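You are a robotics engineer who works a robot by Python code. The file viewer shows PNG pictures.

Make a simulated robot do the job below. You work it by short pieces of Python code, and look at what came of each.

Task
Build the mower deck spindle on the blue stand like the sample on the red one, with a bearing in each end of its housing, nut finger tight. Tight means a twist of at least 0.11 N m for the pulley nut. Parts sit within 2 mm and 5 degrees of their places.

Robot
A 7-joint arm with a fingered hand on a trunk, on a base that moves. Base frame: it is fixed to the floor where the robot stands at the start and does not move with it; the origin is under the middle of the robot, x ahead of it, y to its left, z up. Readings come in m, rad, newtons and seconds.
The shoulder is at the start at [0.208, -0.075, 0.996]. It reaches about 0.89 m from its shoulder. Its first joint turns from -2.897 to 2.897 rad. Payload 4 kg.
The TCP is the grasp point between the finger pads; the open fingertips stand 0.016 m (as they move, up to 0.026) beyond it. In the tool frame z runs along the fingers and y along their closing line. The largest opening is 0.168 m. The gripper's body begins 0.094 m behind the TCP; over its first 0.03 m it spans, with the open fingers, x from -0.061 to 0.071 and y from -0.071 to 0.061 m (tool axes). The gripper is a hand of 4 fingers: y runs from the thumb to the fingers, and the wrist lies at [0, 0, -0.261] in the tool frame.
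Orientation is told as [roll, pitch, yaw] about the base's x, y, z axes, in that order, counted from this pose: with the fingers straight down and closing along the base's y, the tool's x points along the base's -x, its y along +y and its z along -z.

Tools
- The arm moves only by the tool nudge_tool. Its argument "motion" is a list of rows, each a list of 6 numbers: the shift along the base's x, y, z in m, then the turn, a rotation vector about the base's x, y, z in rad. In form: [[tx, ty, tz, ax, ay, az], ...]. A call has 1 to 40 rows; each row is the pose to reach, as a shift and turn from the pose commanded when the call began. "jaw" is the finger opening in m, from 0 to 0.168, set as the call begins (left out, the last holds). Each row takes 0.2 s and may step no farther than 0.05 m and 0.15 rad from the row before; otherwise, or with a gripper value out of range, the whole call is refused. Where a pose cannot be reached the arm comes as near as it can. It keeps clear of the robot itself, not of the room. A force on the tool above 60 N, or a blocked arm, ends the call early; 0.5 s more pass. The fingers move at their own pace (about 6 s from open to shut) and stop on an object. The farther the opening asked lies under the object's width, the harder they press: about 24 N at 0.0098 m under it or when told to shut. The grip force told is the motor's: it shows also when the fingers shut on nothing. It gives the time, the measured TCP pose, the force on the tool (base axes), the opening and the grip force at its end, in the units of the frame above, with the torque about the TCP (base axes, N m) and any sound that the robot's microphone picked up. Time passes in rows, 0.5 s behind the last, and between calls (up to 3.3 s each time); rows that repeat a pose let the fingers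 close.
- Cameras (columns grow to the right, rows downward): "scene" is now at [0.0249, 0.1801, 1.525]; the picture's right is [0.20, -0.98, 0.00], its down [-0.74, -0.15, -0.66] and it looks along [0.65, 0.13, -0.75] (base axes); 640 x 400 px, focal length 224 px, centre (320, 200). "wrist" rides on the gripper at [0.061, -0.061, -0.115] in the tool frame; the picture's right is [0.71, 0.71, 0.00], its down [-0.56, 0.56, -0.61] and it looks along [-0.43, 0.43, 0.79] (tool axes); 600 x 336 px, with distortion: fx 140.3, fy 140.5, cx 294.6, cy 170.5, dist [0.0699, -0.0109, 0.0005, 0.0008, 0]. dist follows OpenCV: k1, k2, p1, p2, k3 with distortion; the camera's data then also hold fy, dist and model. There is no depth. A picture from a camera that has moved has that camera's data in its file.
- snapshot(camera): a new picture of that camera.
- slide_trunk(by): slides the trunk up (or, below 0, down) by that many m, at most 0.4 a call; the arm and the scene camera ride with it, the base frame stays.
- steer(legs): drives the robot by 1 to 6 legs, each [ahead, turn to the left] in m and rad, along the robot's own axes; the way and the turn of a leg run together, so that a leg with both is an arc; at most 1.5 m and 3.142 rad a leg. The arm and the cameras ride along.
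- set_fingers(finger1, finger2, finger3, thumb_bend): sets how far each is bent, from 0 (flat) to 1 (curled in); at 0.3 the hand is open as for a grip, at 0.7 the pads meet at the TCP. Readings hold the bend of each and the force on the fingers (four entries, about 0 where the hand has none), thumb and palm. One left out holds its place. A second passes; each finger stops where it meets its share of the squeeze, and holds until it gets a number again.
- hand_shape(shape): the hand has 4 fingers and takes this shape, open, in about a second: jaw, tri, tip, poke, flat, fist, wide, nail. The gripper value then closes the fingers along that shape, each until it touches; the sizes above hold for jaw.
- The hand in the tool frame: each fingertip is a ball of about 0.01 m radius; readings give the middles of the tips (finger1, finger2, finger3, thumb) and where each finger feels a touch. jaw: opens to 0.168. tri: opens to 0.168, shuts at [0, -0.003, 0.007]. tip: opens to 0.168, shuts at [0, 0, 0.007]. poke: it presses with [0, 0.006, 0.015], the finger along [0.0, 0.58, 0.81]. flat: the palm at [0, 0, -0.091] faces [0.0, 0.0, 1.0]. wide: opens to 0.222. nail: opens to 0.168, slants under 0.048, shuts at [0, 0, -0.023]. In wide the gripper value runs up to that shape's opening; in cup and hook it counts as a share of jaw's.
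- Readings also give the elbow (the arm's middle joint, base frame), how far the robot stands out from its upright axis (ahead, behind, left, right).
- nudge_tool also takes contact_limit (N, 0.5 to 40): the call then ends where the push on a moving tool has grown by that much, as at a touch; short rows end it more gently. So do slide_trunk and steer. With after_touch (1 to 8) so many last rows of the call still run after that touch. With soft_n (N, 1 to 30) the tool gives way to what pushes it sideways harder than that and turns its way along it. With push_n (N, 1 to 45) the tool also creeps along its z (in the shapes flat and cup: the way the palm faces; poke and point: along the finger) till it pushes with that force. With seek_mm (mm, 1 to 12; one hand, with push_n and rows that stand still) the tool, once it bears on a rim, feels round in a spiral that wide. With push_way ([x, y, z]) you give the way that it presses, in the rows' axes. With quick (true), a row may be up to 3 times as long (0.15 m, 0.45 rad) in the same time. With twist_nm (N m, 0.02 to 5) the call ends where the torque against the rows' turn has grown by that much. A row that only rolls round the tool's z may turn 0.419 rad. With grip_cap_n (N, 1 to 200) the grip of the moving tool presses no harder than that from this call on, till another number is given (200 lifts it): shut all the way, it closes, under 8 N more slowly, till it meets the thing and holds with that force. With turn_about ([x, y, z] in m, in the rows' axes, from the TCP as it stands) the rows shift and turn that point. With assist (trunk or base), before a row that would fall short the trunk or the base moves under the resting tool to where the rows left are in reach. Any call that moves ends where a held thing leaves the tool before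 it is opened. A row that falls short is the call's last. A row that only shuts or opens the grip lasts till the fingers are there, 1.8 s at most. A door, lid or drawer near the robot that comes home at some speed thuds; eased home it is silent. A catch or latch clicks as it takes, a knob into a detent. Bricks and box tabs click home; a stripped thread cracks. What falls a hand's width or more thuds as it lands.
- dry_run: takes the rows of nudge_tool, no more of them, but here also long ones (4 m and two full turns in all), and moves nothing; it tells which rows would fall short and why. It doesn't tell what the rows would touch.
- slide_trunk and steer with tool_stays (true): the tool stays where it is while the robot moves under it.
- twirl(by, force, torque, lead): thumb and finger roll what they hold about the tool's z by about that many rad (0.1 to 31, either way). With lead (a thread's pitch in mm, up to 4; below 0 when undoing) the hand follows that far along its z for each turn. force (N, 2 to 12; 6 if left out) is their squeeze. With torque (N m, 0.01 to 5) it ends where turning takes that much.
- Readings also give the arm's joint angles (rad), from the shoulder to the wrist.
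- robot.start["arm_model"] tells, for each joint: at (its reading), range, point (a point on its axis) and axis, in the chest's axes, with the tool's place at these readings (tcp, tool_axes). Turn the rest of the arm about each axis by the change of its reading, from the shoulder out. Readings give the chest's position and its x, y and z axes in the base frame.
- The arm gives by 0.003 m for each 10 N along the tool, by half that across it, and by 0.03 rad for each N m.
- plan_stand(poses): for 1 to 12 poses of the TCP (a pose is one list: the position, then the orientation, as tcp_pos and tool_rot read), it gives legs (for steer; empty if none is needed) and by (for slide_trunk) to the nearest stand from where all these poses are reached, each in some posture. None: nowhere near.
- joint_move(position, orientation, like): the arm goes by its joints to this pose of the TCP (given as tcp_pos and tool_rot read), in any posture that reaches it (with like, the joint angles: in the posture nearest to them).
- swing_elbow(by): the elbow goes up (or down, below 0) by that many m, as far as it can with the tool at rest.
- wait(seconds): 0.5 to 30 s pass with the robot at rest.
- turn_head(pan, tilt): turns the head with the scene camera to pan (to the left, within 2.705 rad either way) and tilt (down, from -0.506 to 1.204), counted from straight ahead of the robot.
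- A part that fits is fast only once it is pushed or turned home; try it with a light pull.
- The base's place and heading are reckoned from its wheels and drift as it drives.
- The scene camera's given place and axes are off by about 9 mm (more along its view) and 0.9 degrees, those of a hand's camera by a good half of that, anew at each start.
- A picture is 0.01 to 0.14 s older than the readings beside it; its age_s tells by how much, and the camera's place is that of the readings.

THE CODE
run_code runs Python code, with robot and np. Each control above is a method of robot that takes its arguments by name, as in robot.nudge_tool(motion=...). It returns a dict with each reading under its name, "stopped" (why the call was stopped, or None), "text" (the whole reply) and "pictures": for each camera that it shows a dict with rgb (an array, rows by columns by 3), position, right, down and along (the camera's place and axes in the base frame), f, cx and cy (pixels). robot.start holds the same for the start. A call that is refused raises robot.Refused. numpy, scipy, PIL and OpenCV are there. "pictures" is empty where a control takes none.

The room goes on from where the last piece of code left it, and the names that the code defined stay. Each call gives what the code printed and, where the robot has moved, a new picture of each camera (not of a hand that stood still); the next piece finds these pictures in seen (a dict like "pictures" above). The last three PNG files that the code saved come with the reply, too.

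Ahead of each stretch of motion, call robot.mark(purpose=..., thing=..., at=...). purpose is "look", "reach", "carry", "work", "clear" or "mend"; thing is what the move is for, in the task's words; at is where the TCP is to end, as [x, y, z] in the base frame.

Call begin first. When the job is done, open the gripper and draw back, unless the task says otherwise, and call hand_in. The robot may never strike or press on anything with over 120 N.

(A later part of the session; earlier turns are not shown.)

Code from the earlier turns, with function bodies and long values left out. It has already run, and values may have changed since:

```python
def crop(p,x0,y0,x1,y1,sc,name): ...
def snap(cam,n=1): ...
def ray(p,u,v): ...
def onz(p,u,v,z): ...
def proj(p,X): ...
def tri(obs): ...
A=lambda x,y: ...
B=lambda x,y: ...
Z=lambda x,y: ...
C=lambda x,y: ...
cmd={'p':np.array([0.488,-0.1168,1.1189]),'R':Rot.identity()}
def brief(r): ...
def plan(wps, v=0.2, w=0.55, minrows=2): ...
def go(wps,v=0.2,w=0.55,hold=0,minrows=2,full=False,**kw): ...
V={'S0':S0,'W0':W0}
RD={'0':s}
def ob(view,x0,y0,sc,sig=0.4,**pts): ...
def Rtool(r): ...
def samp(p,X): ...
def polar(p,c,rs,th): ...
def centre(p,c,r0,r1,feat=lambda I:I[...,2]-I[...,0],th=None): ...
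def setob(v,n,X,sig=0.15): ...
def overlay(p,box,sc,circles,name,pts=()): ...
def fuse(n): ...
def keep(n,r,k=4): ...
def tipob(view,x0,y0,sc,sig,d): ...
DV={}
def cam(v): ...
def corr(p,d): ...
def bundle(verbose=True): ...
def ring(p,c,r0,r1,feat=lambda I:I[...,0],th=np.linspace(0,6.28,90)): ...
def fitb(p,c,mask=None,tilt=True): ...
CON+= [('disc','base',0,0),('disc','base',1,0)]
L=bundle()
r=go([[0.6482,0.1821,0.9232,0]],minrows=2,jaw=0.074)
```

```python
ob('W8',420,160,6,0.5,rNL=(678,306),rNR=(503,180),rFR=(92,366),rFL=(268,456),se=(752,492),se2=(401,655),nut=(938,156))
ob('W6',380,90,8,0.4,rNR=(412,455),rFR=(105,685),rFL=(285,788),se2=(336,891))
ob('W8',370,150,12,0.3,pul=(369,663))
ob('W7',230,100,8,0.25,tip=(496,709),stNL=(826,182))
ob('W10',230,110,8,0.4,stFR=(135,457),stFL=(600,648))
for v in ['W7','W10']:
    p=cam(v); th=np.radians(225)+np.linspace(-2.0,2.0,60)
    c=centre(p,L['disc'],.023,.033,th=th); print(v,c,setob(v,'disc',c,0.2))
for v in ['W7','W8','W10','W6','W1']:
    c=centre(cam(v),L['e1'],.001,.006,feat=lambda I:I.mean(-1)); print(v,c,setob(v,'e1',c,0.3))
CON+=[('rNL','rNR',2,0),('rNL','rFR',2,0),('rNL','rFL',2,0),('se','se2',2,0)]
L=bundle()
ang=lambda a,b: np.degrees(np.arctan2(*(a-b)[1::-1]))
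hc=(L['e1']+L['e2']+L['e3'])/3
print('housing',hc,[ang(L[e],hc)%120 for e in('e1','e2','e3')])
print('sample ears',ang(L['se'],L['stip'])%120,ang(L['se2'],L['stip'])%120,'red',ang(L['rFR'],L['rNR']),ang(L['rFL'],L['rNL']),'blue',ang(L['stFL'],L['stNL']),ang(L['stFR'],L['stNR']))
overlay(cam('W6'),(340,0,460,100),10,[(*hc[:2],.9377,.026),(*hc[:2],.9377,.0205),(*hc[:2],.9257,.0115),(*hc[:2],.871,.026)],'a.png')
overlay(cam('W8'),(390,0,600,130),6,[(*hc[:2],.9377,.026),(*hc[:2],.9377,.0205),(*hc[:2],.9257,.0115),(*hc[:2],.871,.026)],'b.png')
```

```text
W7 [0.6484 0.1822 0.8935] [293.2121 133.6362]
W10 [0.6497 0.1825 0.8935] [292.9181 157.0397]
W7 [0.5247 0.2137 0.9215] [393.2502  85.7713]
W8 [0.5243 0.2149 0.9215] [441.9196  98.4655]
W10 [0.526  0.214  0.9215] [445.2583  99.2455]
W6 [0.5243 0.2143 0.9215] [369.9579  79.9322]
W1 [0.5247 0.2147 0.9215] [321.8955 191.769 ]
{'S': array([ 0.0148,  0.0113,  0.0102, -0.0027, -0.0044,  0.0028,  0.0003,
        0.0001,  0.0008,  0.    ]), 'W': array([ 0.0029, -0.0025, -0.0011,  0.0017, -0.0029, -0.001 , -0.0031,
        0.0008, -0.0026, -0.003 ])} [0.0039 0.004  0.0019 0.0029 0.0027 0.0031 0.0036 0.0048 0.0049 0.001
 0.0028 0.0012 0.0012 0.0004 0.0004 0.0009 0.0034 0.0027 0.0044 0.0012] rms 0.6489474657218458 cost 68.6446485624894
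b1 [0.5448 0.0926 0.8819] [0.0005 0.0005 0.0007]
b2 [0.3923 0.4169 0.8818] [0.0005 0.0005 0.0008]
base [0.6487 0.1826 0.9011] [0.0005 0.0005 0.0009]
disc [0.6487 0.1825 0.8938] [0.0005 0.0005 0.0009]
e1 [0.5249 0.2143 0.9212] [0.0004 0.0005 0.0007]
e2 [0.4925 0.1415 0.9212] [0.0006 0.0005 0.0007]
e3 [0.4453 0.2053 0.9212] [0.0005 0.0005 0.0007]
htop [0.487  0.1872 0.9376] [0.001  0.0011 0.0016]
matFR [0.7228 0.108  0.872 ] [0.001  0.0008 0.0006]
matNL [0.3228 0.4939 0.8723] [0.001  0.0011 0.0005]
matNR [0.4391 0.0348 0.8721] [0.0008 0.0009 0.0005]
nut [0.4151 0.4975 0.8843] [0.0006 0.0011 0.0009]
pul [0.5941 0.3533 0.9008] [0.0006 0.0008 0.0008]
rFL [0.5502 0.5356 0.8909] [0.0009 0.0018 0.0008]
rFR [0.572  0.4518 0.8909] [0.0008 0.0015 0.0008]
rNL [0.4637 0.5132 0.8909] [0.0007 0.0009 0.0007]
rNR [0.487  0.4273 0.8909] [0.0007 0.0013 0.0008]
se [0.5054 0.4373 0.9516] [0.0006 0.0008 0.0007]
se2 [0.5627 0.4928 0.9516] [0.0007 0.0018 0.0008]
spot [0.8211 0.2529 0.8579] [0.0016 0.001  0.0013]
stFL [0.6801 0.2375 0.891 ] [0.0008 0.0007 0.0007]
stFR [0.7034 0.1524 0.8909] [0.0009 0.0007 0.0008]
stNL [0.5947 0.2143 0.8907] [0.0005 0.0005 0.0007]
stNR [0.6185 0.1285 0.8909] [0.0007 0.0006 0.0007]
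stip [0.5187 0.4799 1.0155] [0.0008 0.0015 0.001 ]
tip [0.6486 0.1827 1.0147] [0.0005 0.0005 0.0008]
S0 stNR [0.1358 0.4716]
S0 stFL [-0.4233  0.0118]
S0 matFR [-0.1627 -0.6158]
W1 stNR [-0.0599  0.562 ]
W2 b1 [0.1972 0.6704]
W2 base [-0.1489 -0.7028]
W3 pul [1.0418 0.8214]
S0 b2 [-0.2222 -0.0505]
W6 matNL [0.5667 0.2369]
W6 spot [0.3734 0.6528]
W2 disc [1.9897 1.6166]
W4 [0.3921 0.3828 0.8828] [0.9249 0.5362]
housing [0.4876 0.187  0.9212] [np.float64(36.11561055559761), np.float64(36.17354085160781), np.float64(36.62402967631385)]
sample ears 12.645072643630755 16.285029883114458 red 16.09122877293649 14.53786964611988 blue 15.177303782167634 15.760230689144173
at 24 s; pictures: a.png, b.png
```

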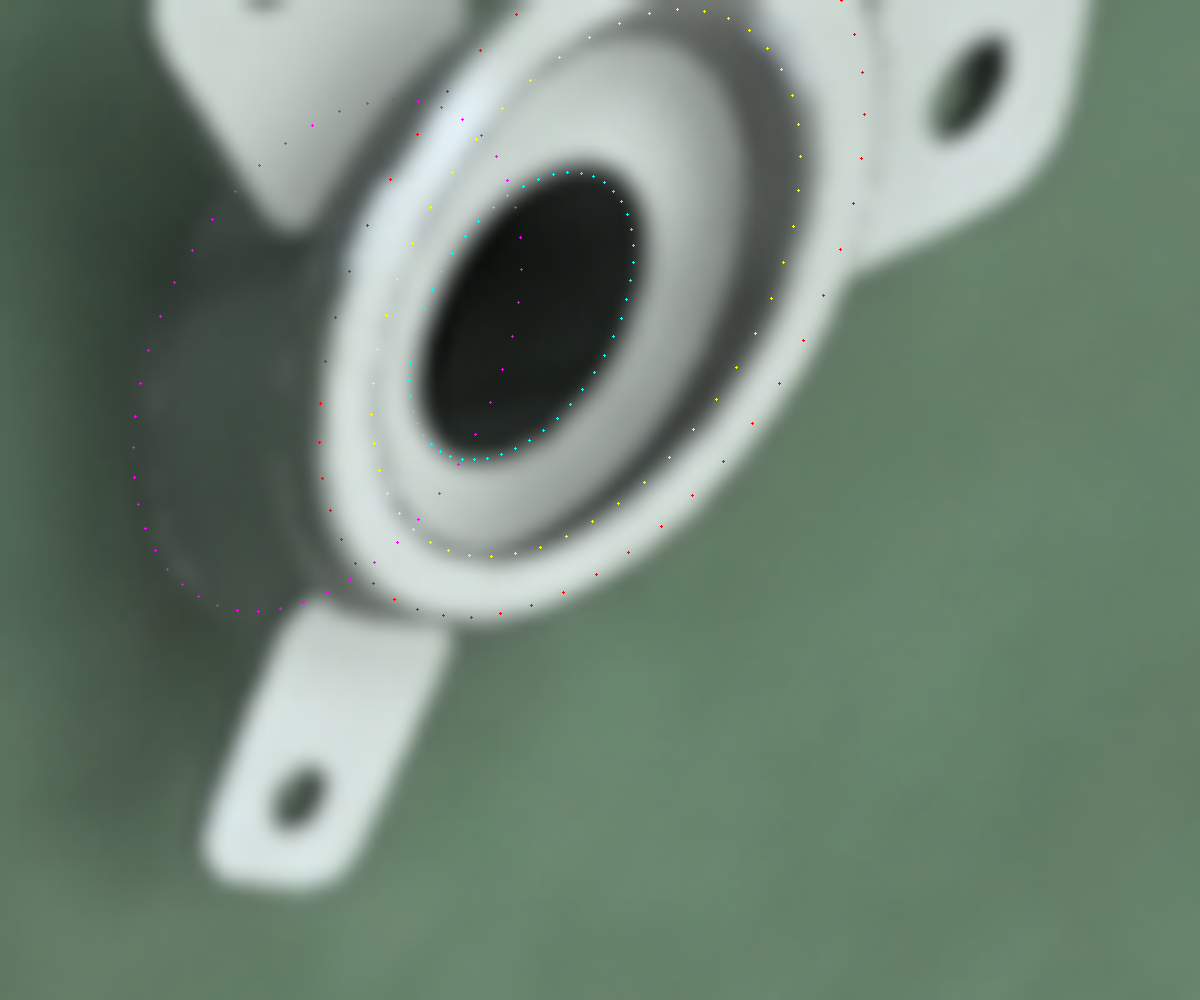

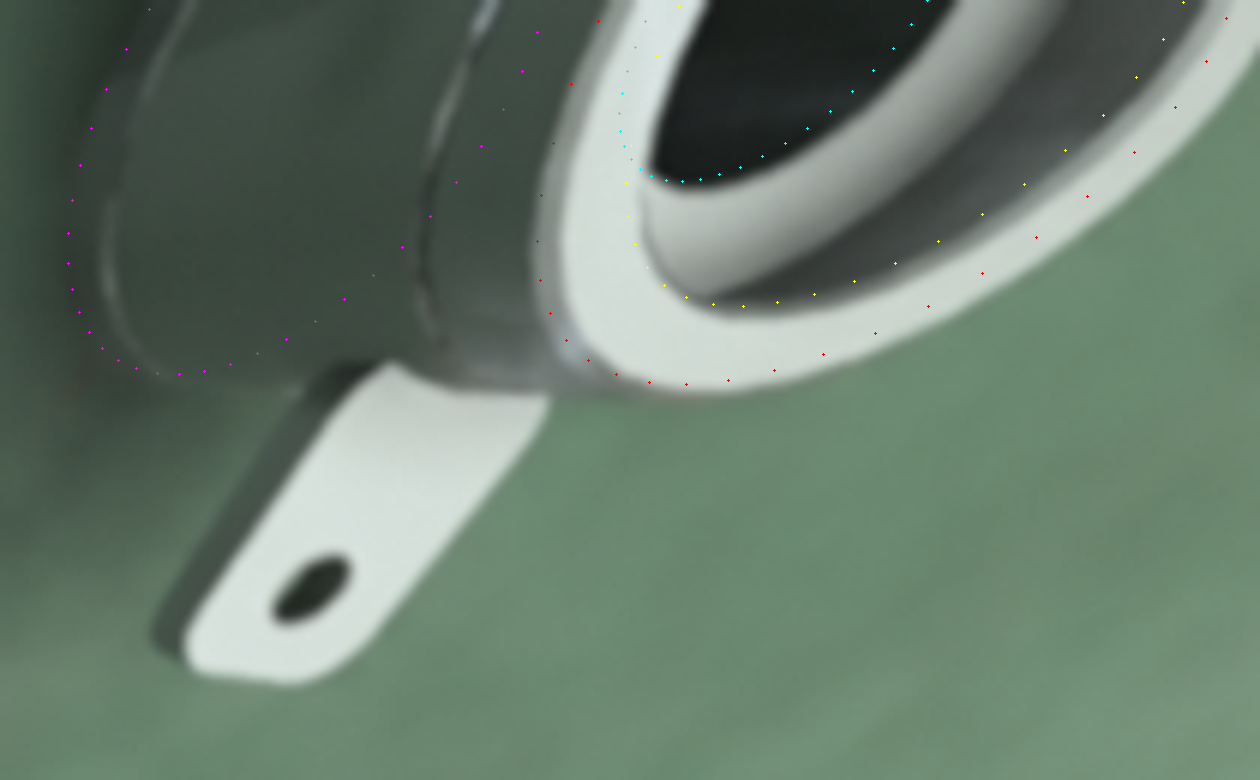

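```python
robot.mark(purpose='reach',thing='housing',at=[0.4876,0.187,0.941])
r=go([[0.6482,0.1821,1.025,0],[0.635,0.1825,1.052,0.02],[0.56,0.185,1.05,0.2],[0.497,0.187,1.01,0.35],[0.4872,0.1872,0.972,0.365]],v=0.16); keep('11',r)
overlay(cam('W11'),(230,100,360,230),8,[(*hc[:2],.9385,.0265),(*hc[:2],.9385,.0205),(*hc[:2],.9265,.0115)],'a.png',[L[e] for e in('e1','e2','e3')])
print(centre(cam('W11'),[*hc[:2],.9385],.0215,.029,feat=lambda I:I.mean(-1)))
```

```text
stopped None; t 26.8; tcp_pos [0.4861, 0.1874, 0.971]; tool_rot [-0.002, 0.005, 0.369]; contact_force [0.1, 0.5, 0.4]; wrist_torque [0.01, 0.02, 0.01]; opening 0.0734; grasp_force 0.1; finger forces [0.0, 0.0, 0.0, 0.0, 0.0, 0.1]; fingertips [[0.0459, 0.0004, 0.007], [0.0, 0.0466, 0.0072], [-0.0464, 0.0009, 0.0061], [-0.0007, -0.0464, 0.007]]; joint angles [-0.089, -0.494, 0.037, 2.032, 0.0, 1.077, -1.356]; 
tcp fused [0.4865 0.1876 0.9707] cmd [0.4872 0.1872 0.972 ]
[0.4876 0.1894 0.9385]
at 27 s; pictures: scene, wrist, a.png
```

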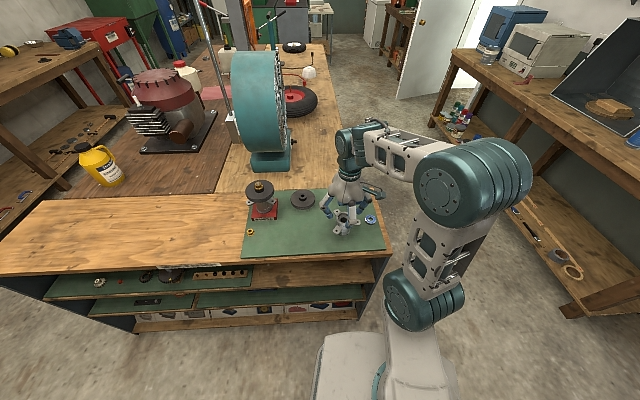

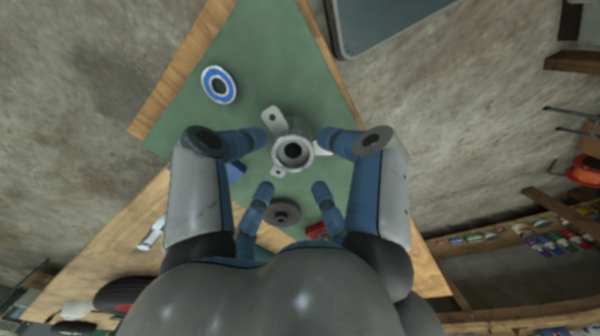

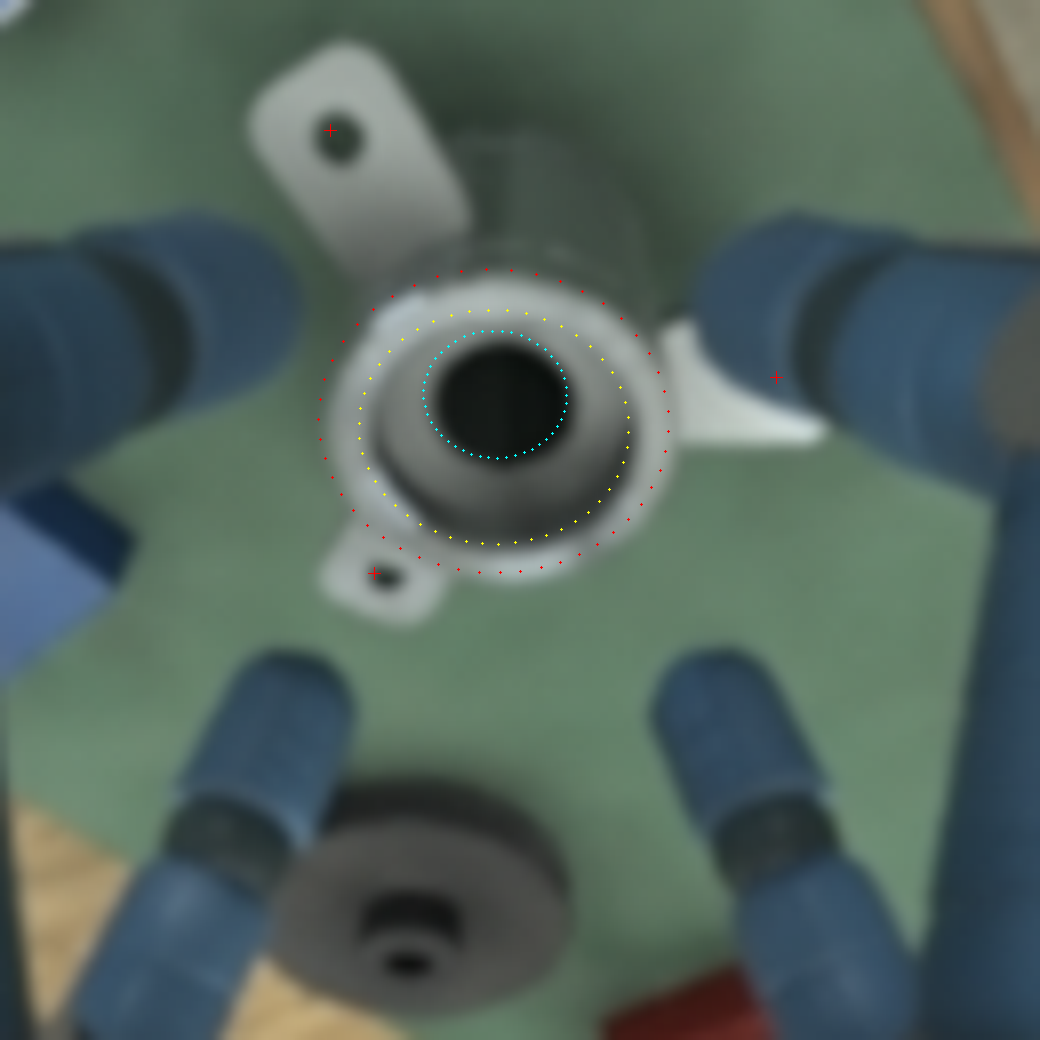

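```python
print(V['W11']['pos0'],r['pictures']['wrist']['position'],V['W11']['along'],r['pictures']['wrist']['along'],seen['wrist']['position'],seen['wrist']['along'])
print(Rtool(r).T@V['W11']['along'],Rtool(RD['10']).T@V['W10']['along'],Rtool(r).T@V['W11']['right'],Rtool(RD['10']).T@V['W10']['right'])
ob('W11',230,100,8,0.25,e2=(339,138),e1=(386,578),pul=(408,964))
ob('W11',230,100,8,0.5,stNL=(117,588))
setob('W11','b1',centre(cam('W11'),L['b1']+[0,.002,0],.006,.021))
setob('W11','htop',centre(cam('W11'),[*hc[:2],.9385],.0215,.029,feat=lambda I:I.mean(-1)),.25)
L=bundle(); hc=(L['e1']+L['e2']+L['e3'])/3; print(hc,DV['W11'])
```

```text
Traceback (most recent call last):
  File "code26", line 2, in <module>
    print(V['W11']['pos0'],r['pictures']['wrist']['position'],V['W11']['along'],r['pictures']['wrist']['along'],seen['wrist']['position'],seen['wrist']['along'])
                           ~~~~~~~~~~~~~^^^^^^^^^
KeyError: 'wrist'
at 27 s; pictures: none, as the robot has not moved
```

```python
print(V['W11']['pos0'],V['W11']['along'],seen['wrist']['position'],seen['wrist']['along'])
print(Rtool(r).T@V['W11']['along'],Rtool(RD['10']).T@V['W10']['along'],Rtool(r).T@V['W11']['right'],Rtool(RD['10']).T@V['W10']['right'])
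ob('W11',230,100,8,0.25,e2=(339,138),e1=(386,578),pul=(408,964))
ob('W11',230,100,8,0.5,stNL=(117,588))
setob('W11','b1',centre(cam('W11'),L['b1']+[0,.002,0],.006,.021))
setob('W11','htop',centre(cam('W11'),[*hc[:2],.9385],.0215,.029,feat=lambda I:I.mean(-1)),.25)
L=bundle(); hc=(L['e1']+L['e2']+L['e3'])/3; print(hc,DV['W11'])
```

```text
[0.4515 0.1096 1.0864] [ 0.2455  0.5591 -0.7919] [0.4515 0.1096 1.0864] [ 0.2455  0.5591 -0.7919]
[-0.4346  0.4345  0.7889] [-0.4364  0.4317  0.7894] [ 0.706   0.7082 -0.0012] [0.7057 0.7086 0.0025]
{'S': array([ 0.0139,  0.0121,  0.0104, -0.0035, -0.0051,  0.0024,  0.    ,
       -0.0001,  0.0008,  0.    ]), 'W': array([ 0.0032, -0.0025, -0.0004,  0.0019, -0.0028, -0.0022, -0.0025,
        0.0009, -0.0017, -0.002 ])} [0.0039 0.004  0.0018 0.0029 0.0027 0.0031 0.0036 0.0048 0.0049 0.001
 0.0027 0.0012 0.0011 0.0004 0.0004 0.0009 0.0033 0.0026 0.0043 0.0011] rms 0.6767280941638608 cost 78.76927711007201
b1 [0.5442 0.0926 0.8824] [0.0005 0.0004 0.0007]
b2 [0.3918 0.4168 0.8823] [0.0005 0.0005 0.0008]
base [0.6482 0.1824 0.9016] [0.0005 0.0005 0.0009]
disc [0.6482 0.1823 0.8942] [0.0005 0.0005 0.0009]
e1 [0.5241 0.2143 0.9218] [0.0004 0.0005 0.0007]
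e2 [0.4919 0.1415 0.9219] [0.0005 0.0004 0.0007]
e3 [0.4447 0.2052 0.9218] [0.0005 0.0005 0.0007]
htop [0.4876 0.1883 0.9386] [0.0007 0.001  0.0017]
matFR [0.7224 0.1078 0.8721] [0.001  0.0008 0.0006]
matNL [0.3224 0.4944 0.8723] [0.001  0.0011 0.0005]
matNR [0.4385 0.0348 0.8722] [0.0008 0.0009 0.0005]
nut [0.4147 0.4976 0.8847] [0.0006 0.001  0.0009]
pul [0.5934 0.3532 0.9014] [0.0006 0.0008 0.0008]
rFL [0.5497 0.5357 0.8915] [0.0009 0.0018 0.0008]
rFR [0.5714 0.4518 0.8914] [0.0008 0.0015 0.0008]
rNL [0.4633 0.5131 0.8914] [0.0007 0.0009 0.0007]
rNR [0.4864 0.4274 0.8914] [0.0006 0.0013 0.0008]
se [0.505  0.4372 0.9522] [0.0006 0.0008 0.0007]
se2 [0.5623 0.4927 0.9522] [0.0007 0.0018 0.0008]
spot [0.8206 0.2526 0.8582] [0.0016 0.001  0.0013]
stFL [0.6796 0.2373 0.8915] [0.0008 0.0007 0.0007]
stFR [0.7029 0.1521 0.8914] [0.0009 0.0007 0.0008]
stNL [0.5941 0.2141 0.8912] [0.0005 0.0005 0.0007]
stNR [0.6179 0.1283 0.8913] [0.0007 0.0006 0.0007]
stip [0.5183 0.4799 1.0162] [0.0008 0.0015 0.001 ]
tip [0.6482 0.1825 1.0153] [0.0005 0.0005 0.0008]
S0 stNR [0.1559 0.4772]
S0 stFL [-0.4127 -0.0023]
S0 matFR [-0.1525 -0.6011]
W1 stNR [-0.0466  0.5591]
W1 htop [-0.1132  0.5986]
W1 matNL [-0.6577 -0.6392]
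W2 b1 [0.2677 0.6669]
W2 base [-0.1247 -0.6747]
W3 pul [1.2069 0.8128]
W4 rNL [ 0.6629 -0.0136]
W6 spot [0.3847 0.6358]
W2 disc [2.0012 1.6226]
W11 e1 [-0.3501 -0.1052]
W2 [0.405  0.2608 0.976 ] [ 0.9829 -0.1421]
W2 [0.3462 0.3196 0.9761] [-1.2211  0.2196]
W4 [0.3921 0.3828 0.8828] [0.9863 0.7112]
[0.4869 0.187  0.9218] [ 0.0008 -0.0014  0.0001 -0.0005 -0.0003 -0.0002  0.      0.      0.
  0.    ]
at 27 s; pictures: none, as the robot has not moved
```

```python
r=go([[0.4875,0.1876,0.9425,0.365]],v=0.03,jaw=0.064,contact_limit=3)
if not r['stopped']:
    keep('12',r)
    r=robot.nudge_tool(motion=[[0]*6],jaw=0.0,grip_cap_n=12);print(r['text']); keep('13',r)
    crop(V['W12'],230,100,360,230,8,'a.png');crop(V['W13'],230,100,360,230,8,'b.png')
```

```text
stopped None; t 28.6; tcp_pos [0.4876, 0.1875, 0.942]; tool_rot [-0.003, 0.003, 0.365]; contact_force [-0.6, -0.3, 0.0]; wrist_torque [0.0, -0.03, -0.01]; opening 0.0621; grasp_force 0.1; finger forces [0.0, 0.0, 0.1, 0.0, 0.0, 0.0]; fingertips [[0.0426, -0.0007, 0.0072], [0.0009, 0.0415, 0.0074], [-0.0412, 0.0003, 0.0073], [-0.0001, -0.0416, 0.0074]]; joint angles [-0.086, -0.497, 0.087, 2.082, 0.0, 0.977, -1.354]; 
tcp fused [0.4876 0.1872 0.9421] cmd [0.4875 0.1876 0.9425]
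t: 29.9
tcp_pos: [0.4877, 0.1871, 0.942]
tool_rot: [-0.003, 0.005, 0.365]
contact_force: [-0.5, -0.9, -0.2]
mean force: [0.14, -0.7, 0.06]
wrist_torque: [0.03, 0.05, -0.02]
opening: 0.0451
grasp_force: 12.0
shape: jaw
bend: [0.58, 0.59, 0.6, 0.6]
finger forces: [11.9, 10.3, 10.3, 0.1, 13.2, 0.0]
fingertips: [[0.0343, 0.0005, 0.007], [-0.0002, 0.0331, 0.0077], [-0.0305, 0.0004, 0.0065], [-0.0002, -0.0322, 0.007]]
touch: [[0.0284, -0.0009, 0.0069], [-0.0009, 0.0262, 0.0072], [-0.024, 0.0001, 0.0062], [-0.0002, -0.0256, 0.0064]]
joint angles: [-0.086, -0.497, 0.087, 2.082, 0.0, 0.977, -1.354]
elbow: [0.2737, 0.0468, 1.3345]
joints allow a turn about the tool's z of: [4.712, -1.745]
trunk travel left (down, up): [-0.56, 0.03]
robot x, y, heading: [-0.0021, -0.0008, 0.003]
stands out: [0.565, 0.255, 0.267, 0.267]
chest position: [-0.0002, -0.0, 1.0761]
chest axes: [[1.0, -0.0001, -0.0001], [0.0001, 1.0, 0.0], [0.0001, 0.0, 1.0]]
head pan, tilt: [0.199, 0.85]
tcp fused [0.4876 0.1868 0.942 ] cmd [0.4875 0.1876 0.9425]
at 30 s; pictures: scene, wrist, a.png, b.png
```

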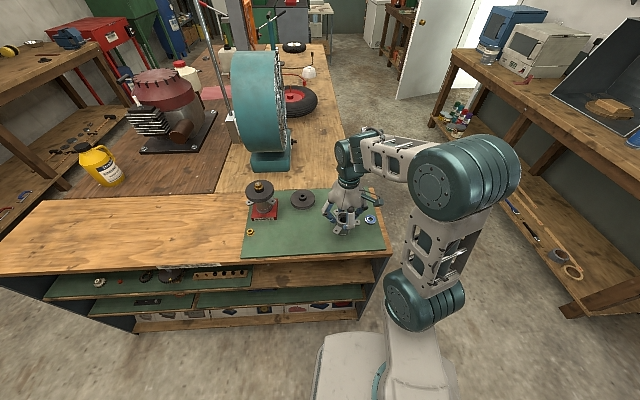

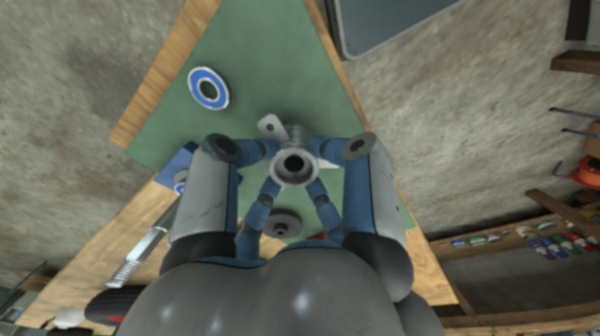

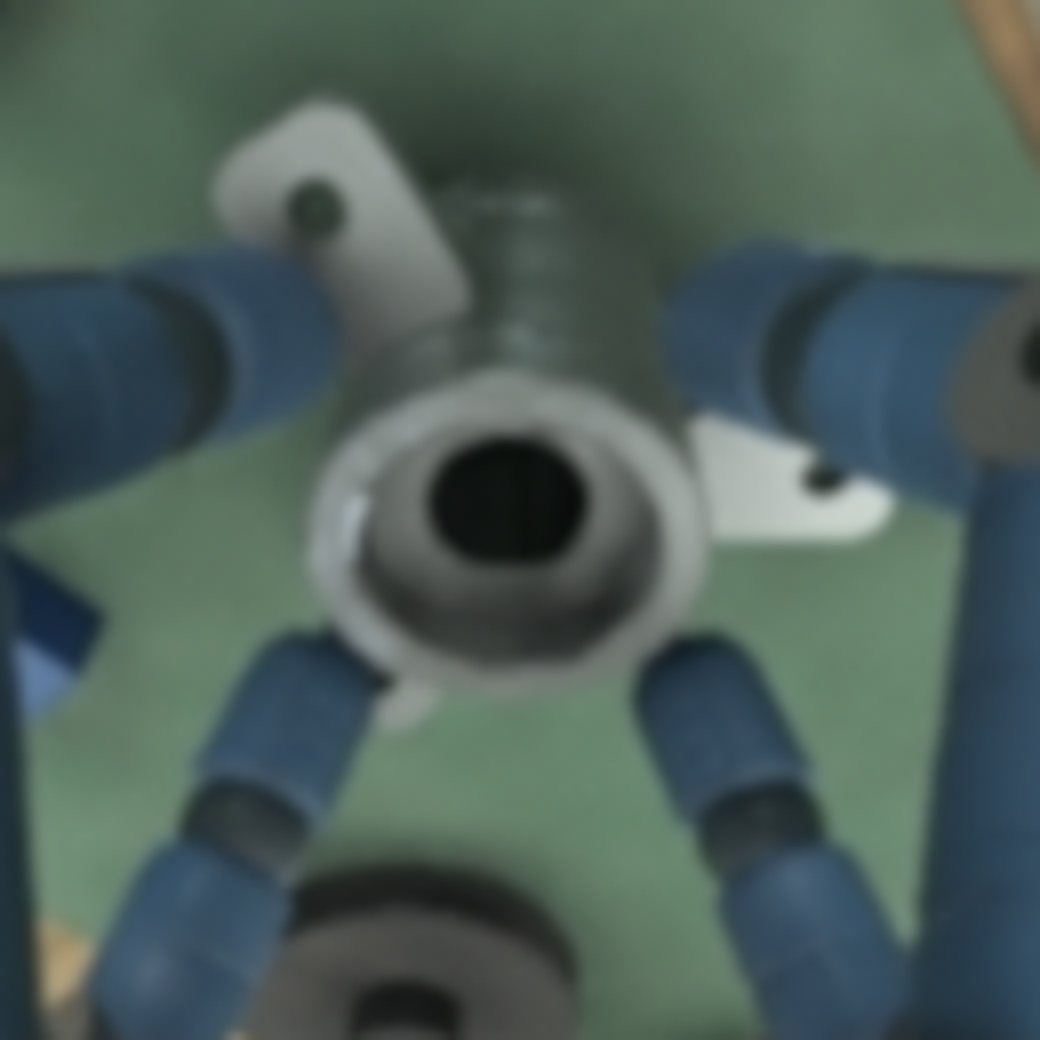

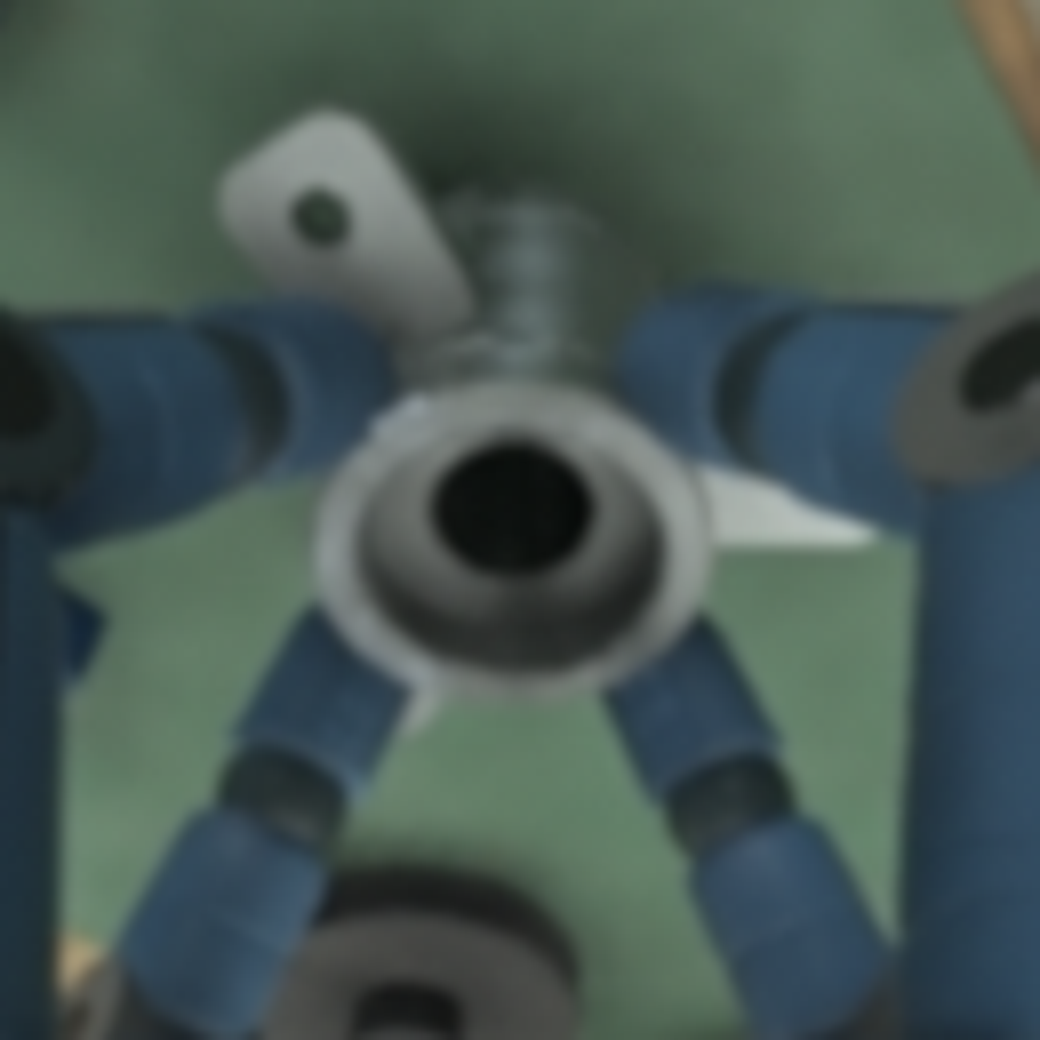

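```python
robot.mark(purpose='carry',thing='housing',at=[0.650,0.182,0.972])
r=go([[0.4875,0.1876,0.985,0.365],[0.52,0.186,1.08,0.25],[0.60,0.183,1.112,0.06],[0.642,0.1825,1.11,0],[0.650,0.1823,1.10,0]],v=0.15,full=True); keep('14',r)
crop(V['W14'],230,90,360,220,8,'a.png');crop(V['S14'],310,115,400,215,10,'b.png');crop(V['W12'],90,160,220,300,8,'c.png')
```

```text
t: 32.8
tcp_pos: [0.6511, 0.1829, 1.0984]
tool_rot: [0.001, -0.002, -0.001]
contact_force: [-0.3, 0.1, -3.6]
wrist_torque: [-0.04, -0.01, -0.02]
opening: 0.0454
grasp_force: 12.1
shape: jaw
bend: [0.58, 0.59, 0.6, 0.59]
finger forces: [11.8, 11.6, 10.2, 0.0, 13.1, 0.0]
fingertips: [[0.0343, 0.0005, 0.007], [0.0, 0.0334, 0.0054], [-0.0305, 0.0004, 0.0065], [-0.0002, -0.0322, 0.007]]
touch: [[0.0274, -0.0004, 0.0075], [0.0, 0.027, 0.0057], [-0.0243, 0.0, 0.0066], [0.0012, -0.0255, 0.0065]]
joint angles: [-0.182, -0.161, 0.6, 0.787, 0.003, 1.754, -1.229]
elbow: [0.3901, 0.0901, 1.2714]
joints allow a turn about the tool's z of: [4.363, -1.745]
trunk travel left (down, up): [-0.56, 0.03]
robot x, y, heading: [-0.0021, -0.0008, 0.003]
stands out: [0.728, 0.255, 0.267, 0.267]
chest position: [0.0, 0.0001, 1.0762]
chest axes: [[1.0, 0.0, -0.0003], [0.0, 1.0, -0.0001], [0.0003, 0.0001, 1.0]]
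head pan, tilt: [0.199, 0.85]
tcp fused [0.6505 0.1831 1.099 ] cmd [0.65   0.1823 1.1   ]
at 33 s; pictures: scene, wrist, a.png, b.png, c.png
```

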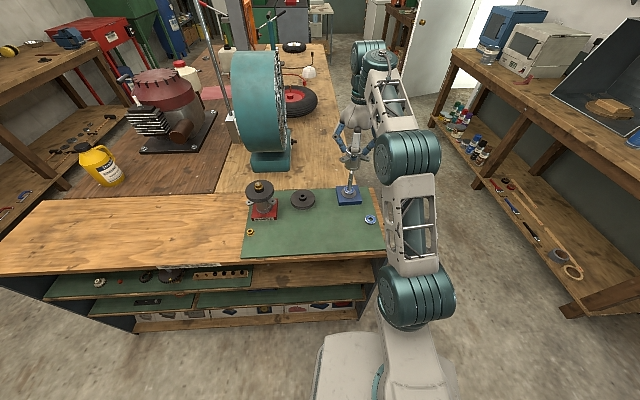

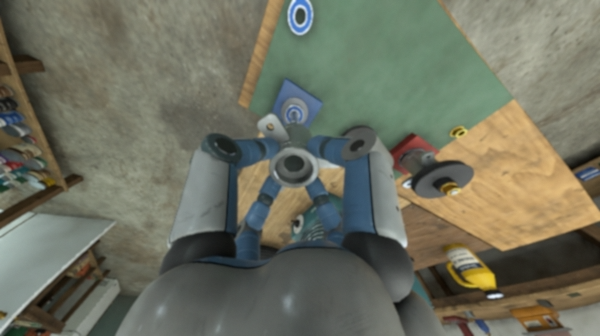

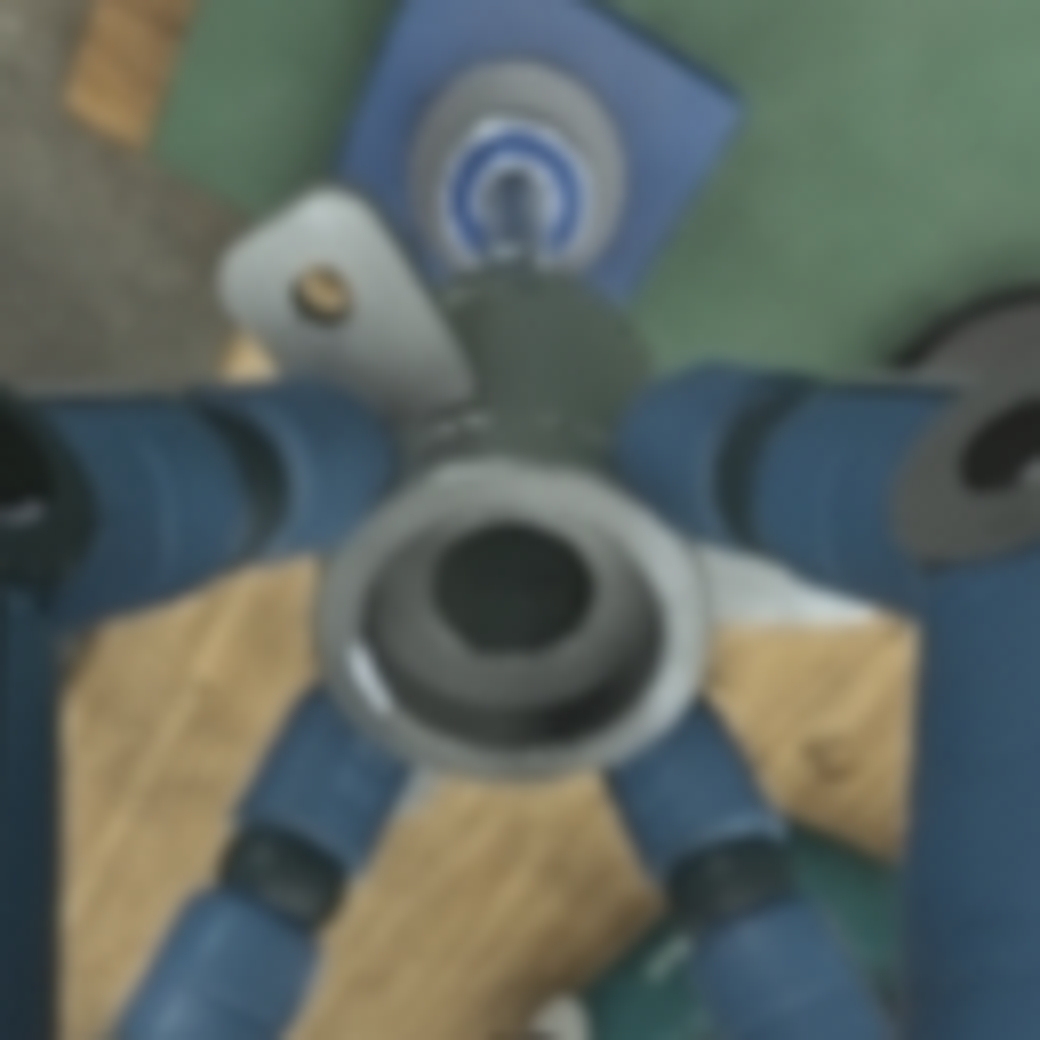

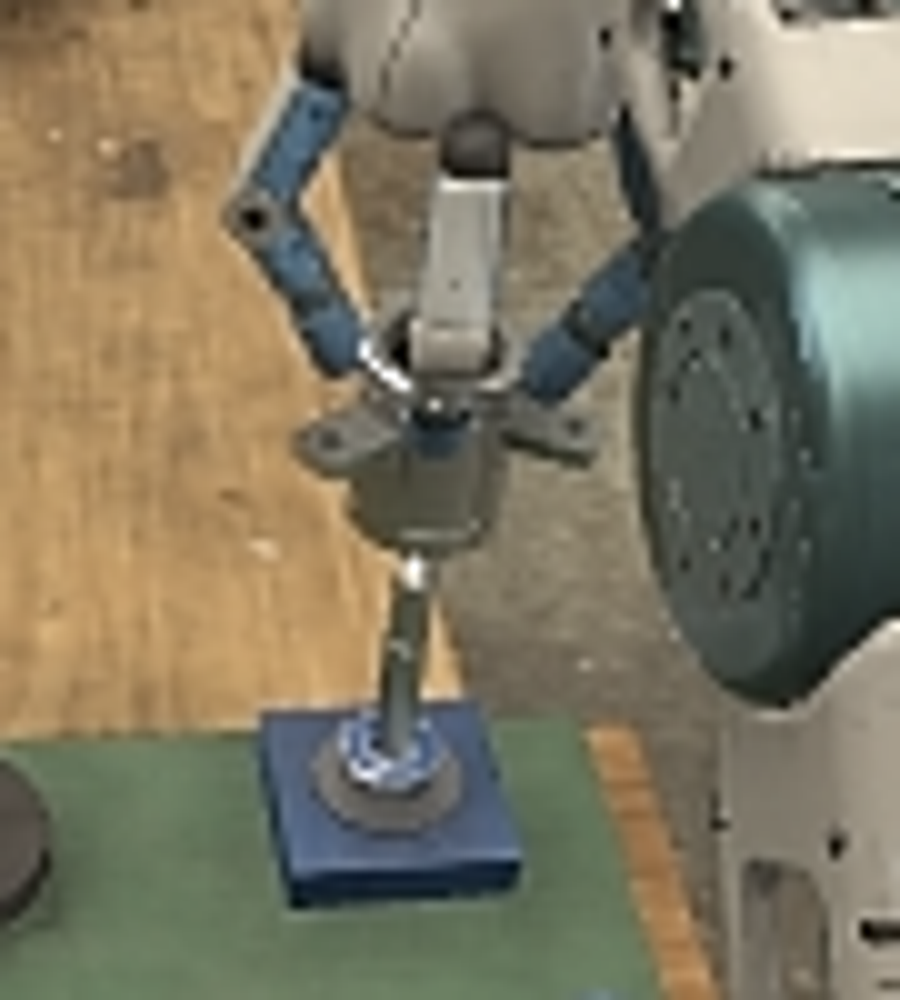

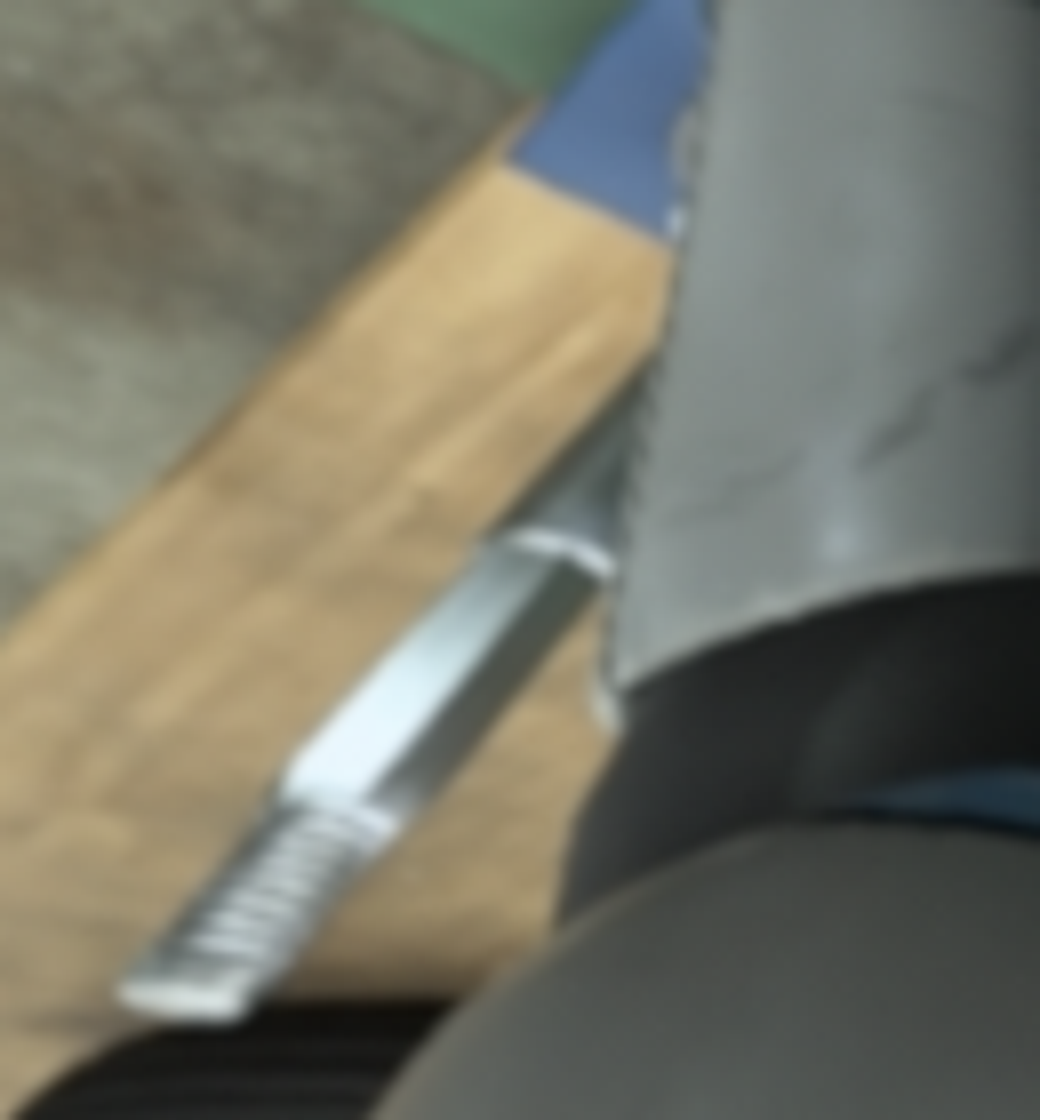

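```python
r=go([[0.6498,0.182,1.085,0],[0.6498,0.182,0.968,0]],v=0.03,contact_limit=5,full=True); keep('15',r)
crop(V['W15'],230,100,360,230,8,'a.png');crop(V['S15'],310,135,400,215,10,'b.png')
```

```text
t: 39.0
tcp_pos: [0.6504, 0.1819, 0.9712]
tool_rot: [-0.001, -0.002, -0.001]
contact_force: [0.6, 0.0, -0.8]
wrist_torque: [0.02, 0.09, -0.01]
opening: 0.0457
grasp_force: 11.8
shape: jaw
bend: [0.58, 0.59, 0.6, 0.6]
finger forces: [12.7, 11.2, 10.0, 0.1, 12.8, 0.0]
fingertips: [[0.0343, 0.0005, 0.007], [0.0, 0.0334, 0.0054], [-0.0305, 0.0004, 0.0065], [-0.0002, -0.0322, 0.007]]
touch: [[0.0283, -0.0005, 0.007], [-0.001, 0.0269, 0.006], [-0.0246, 0.0005, 0.0064], [-0.0001, -0.0267, 0.0073]]
joint angles: [-0.11, -0.258, 0.564, 1.292, -0.002, 1.285, -1.201]
elbow: [0.3829, 0.0779, 1.2779]
joints allow a turn about the tool's z of: [4.363, -1.92]
trunk travel left (down, up): [-0.56, 0.03]
robot x, y, heading: [-0.0021, -0.0008, 0.003]
stands out: [0.729, 0.255, 0.267, 0.267]
chest position: [-0.0002, 0.0001, 1.0761]
chest axes: [[1.0, 0.0, -0.0001], [0.0, 1.0, -0.0001], [0.0001, 0.0001, 1.0]]
head pan, tilt: [0.199, 0.85]
stopped in row 25: the force on the tool changed by as much as was asked; the commanded pose now lies on the row's line, as far along as the tool got
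tcp fused [0.6502 0.1823 0.9712] cmd [0.6504 0.1819 0.9712]
at 39 s; pictures: scene, wrist, a.png, b.png
```

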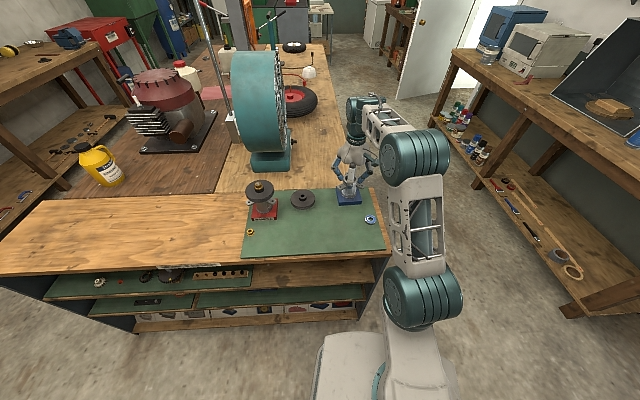

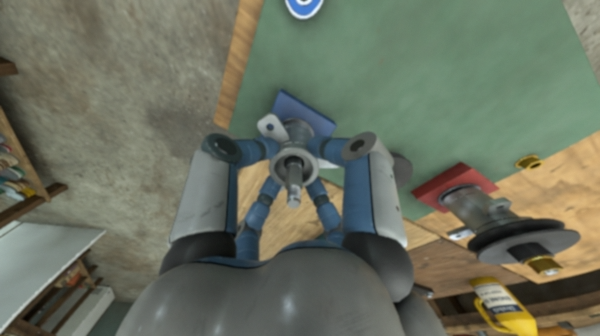

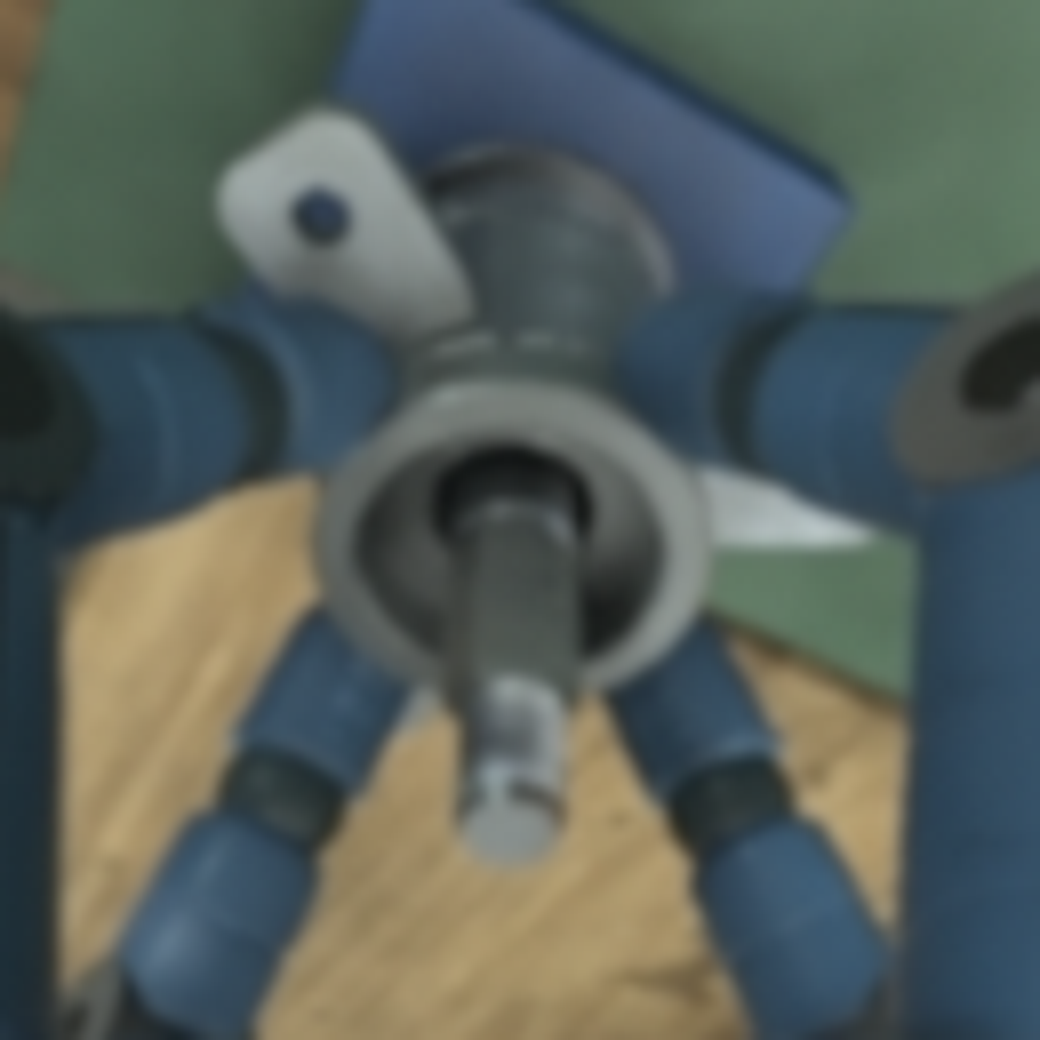

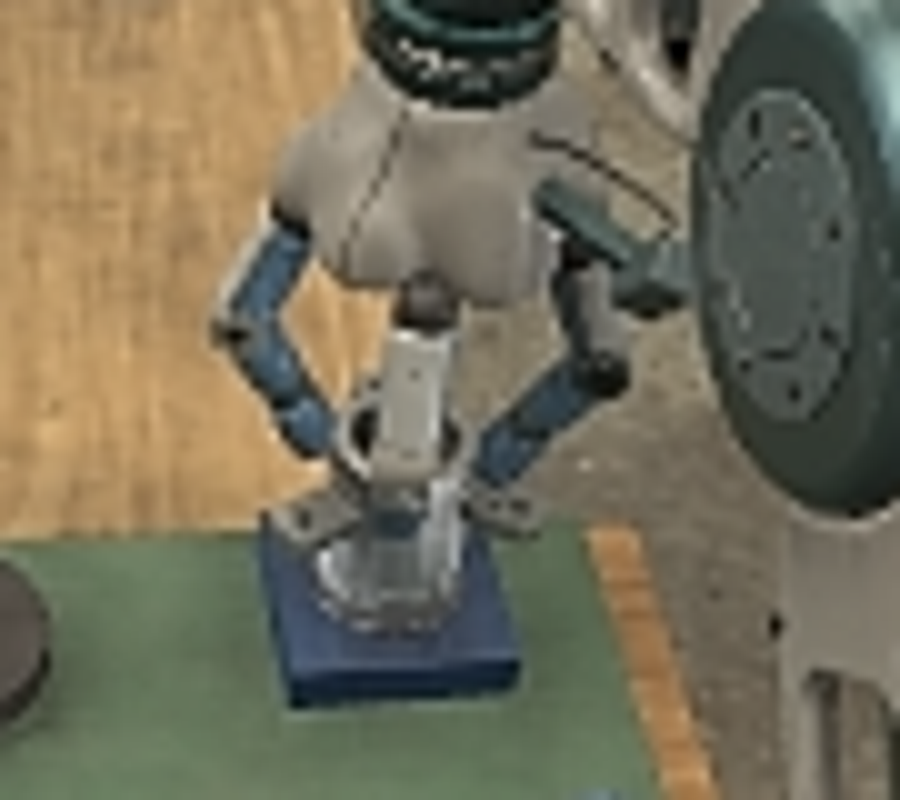

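```python
cmd['p']=np.array([0.6498,0.182,0.9722]);cmd['yaw']=0.
robot.mark(purpose='clear',thing='housing',at=[0.649,0.182,1.04])
r=robot.nudge_tool(motion=[[0]*6],jaw=0.066);brief(r); keep('16',r)
robot.mark(purpose='reach',thing='upper bearing',at=[0.5442,0.0926,0.890])
r=go([[0.6495,0.182,1.028,0],[0.638,0.172,1.05,0],[0.58,0.122,1.03,0],[0.548,0.096,0.965,0],[0.5442,0.0928,0.918,0]],v=0.16); keep('17',r)
crop(V['W16'],230,100,360,230,8,'a.png');crop(V['W17'],200,110,360,270,7,'b.png');crop(V['S17'],310,140,410,240,10,'c.png')
print(centre(cam('W17'),L['b1'],.006,.021))
```

```text
stopped None; t 40.2; tcp_pos [0.649, 0.1818, 0.9716]; tool_rot [0.001, -0.002, -0.001]; contact_force [-0.5, 0.2, 1.3]; wrist_torque [0.01, -0.02, 0.02]; opening 0.0656; grasp_force 0.1; finger forces [0.0, 0.0, 0.1, 0.0, 0.1, 0.0]; fingertips [[0.0435, -0.0002, 0.0074], [0.0003, 0.0438, 0.0055], [-0.0434, 0.0004, 0.007], [0.0005, -0.0427, 0.0077]]; joint angles [-0.108, -0.26, 0.559, 1.3, -0.002, 1.279, -1.199]; 
tcp fused [0.6492 0.1821 0.9717] cmd [0.6498 0.182  0.9722]
stopped None; t 43.1; tcp_pos [0.5447, 0.094, 0.9159]; tool_rot [0.001, -0.002, -0.001]; contact_force [-0.2, 0.6, 0.2]; wrist_torque [0.02, -0.01, -0.01]; opening 0.0654; grasp_force 0.1; finger forces [0.1, 0.0, 0.0, 0.0, 0.0, 0.0]; fingertips [[0.0419, 0.0002, 0.0067], [0.0003, 0.0438, 0.0055], [-0.0434, 0.0004, 0.007], [0.0005, -0.0427, 0.0077]]; joint angles [0.052, -0.36, 0.195, 2.04, -0.002, 0.902, -1.26]; 
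tcp fused [0.5444 0.0931 0.9162] cmd [0.5442 0.0928 0.918 ]
[0.5442 0.0924 0.8824]
at 43 s; pictures: scene, wrist, a.png, b.png, c.png
```

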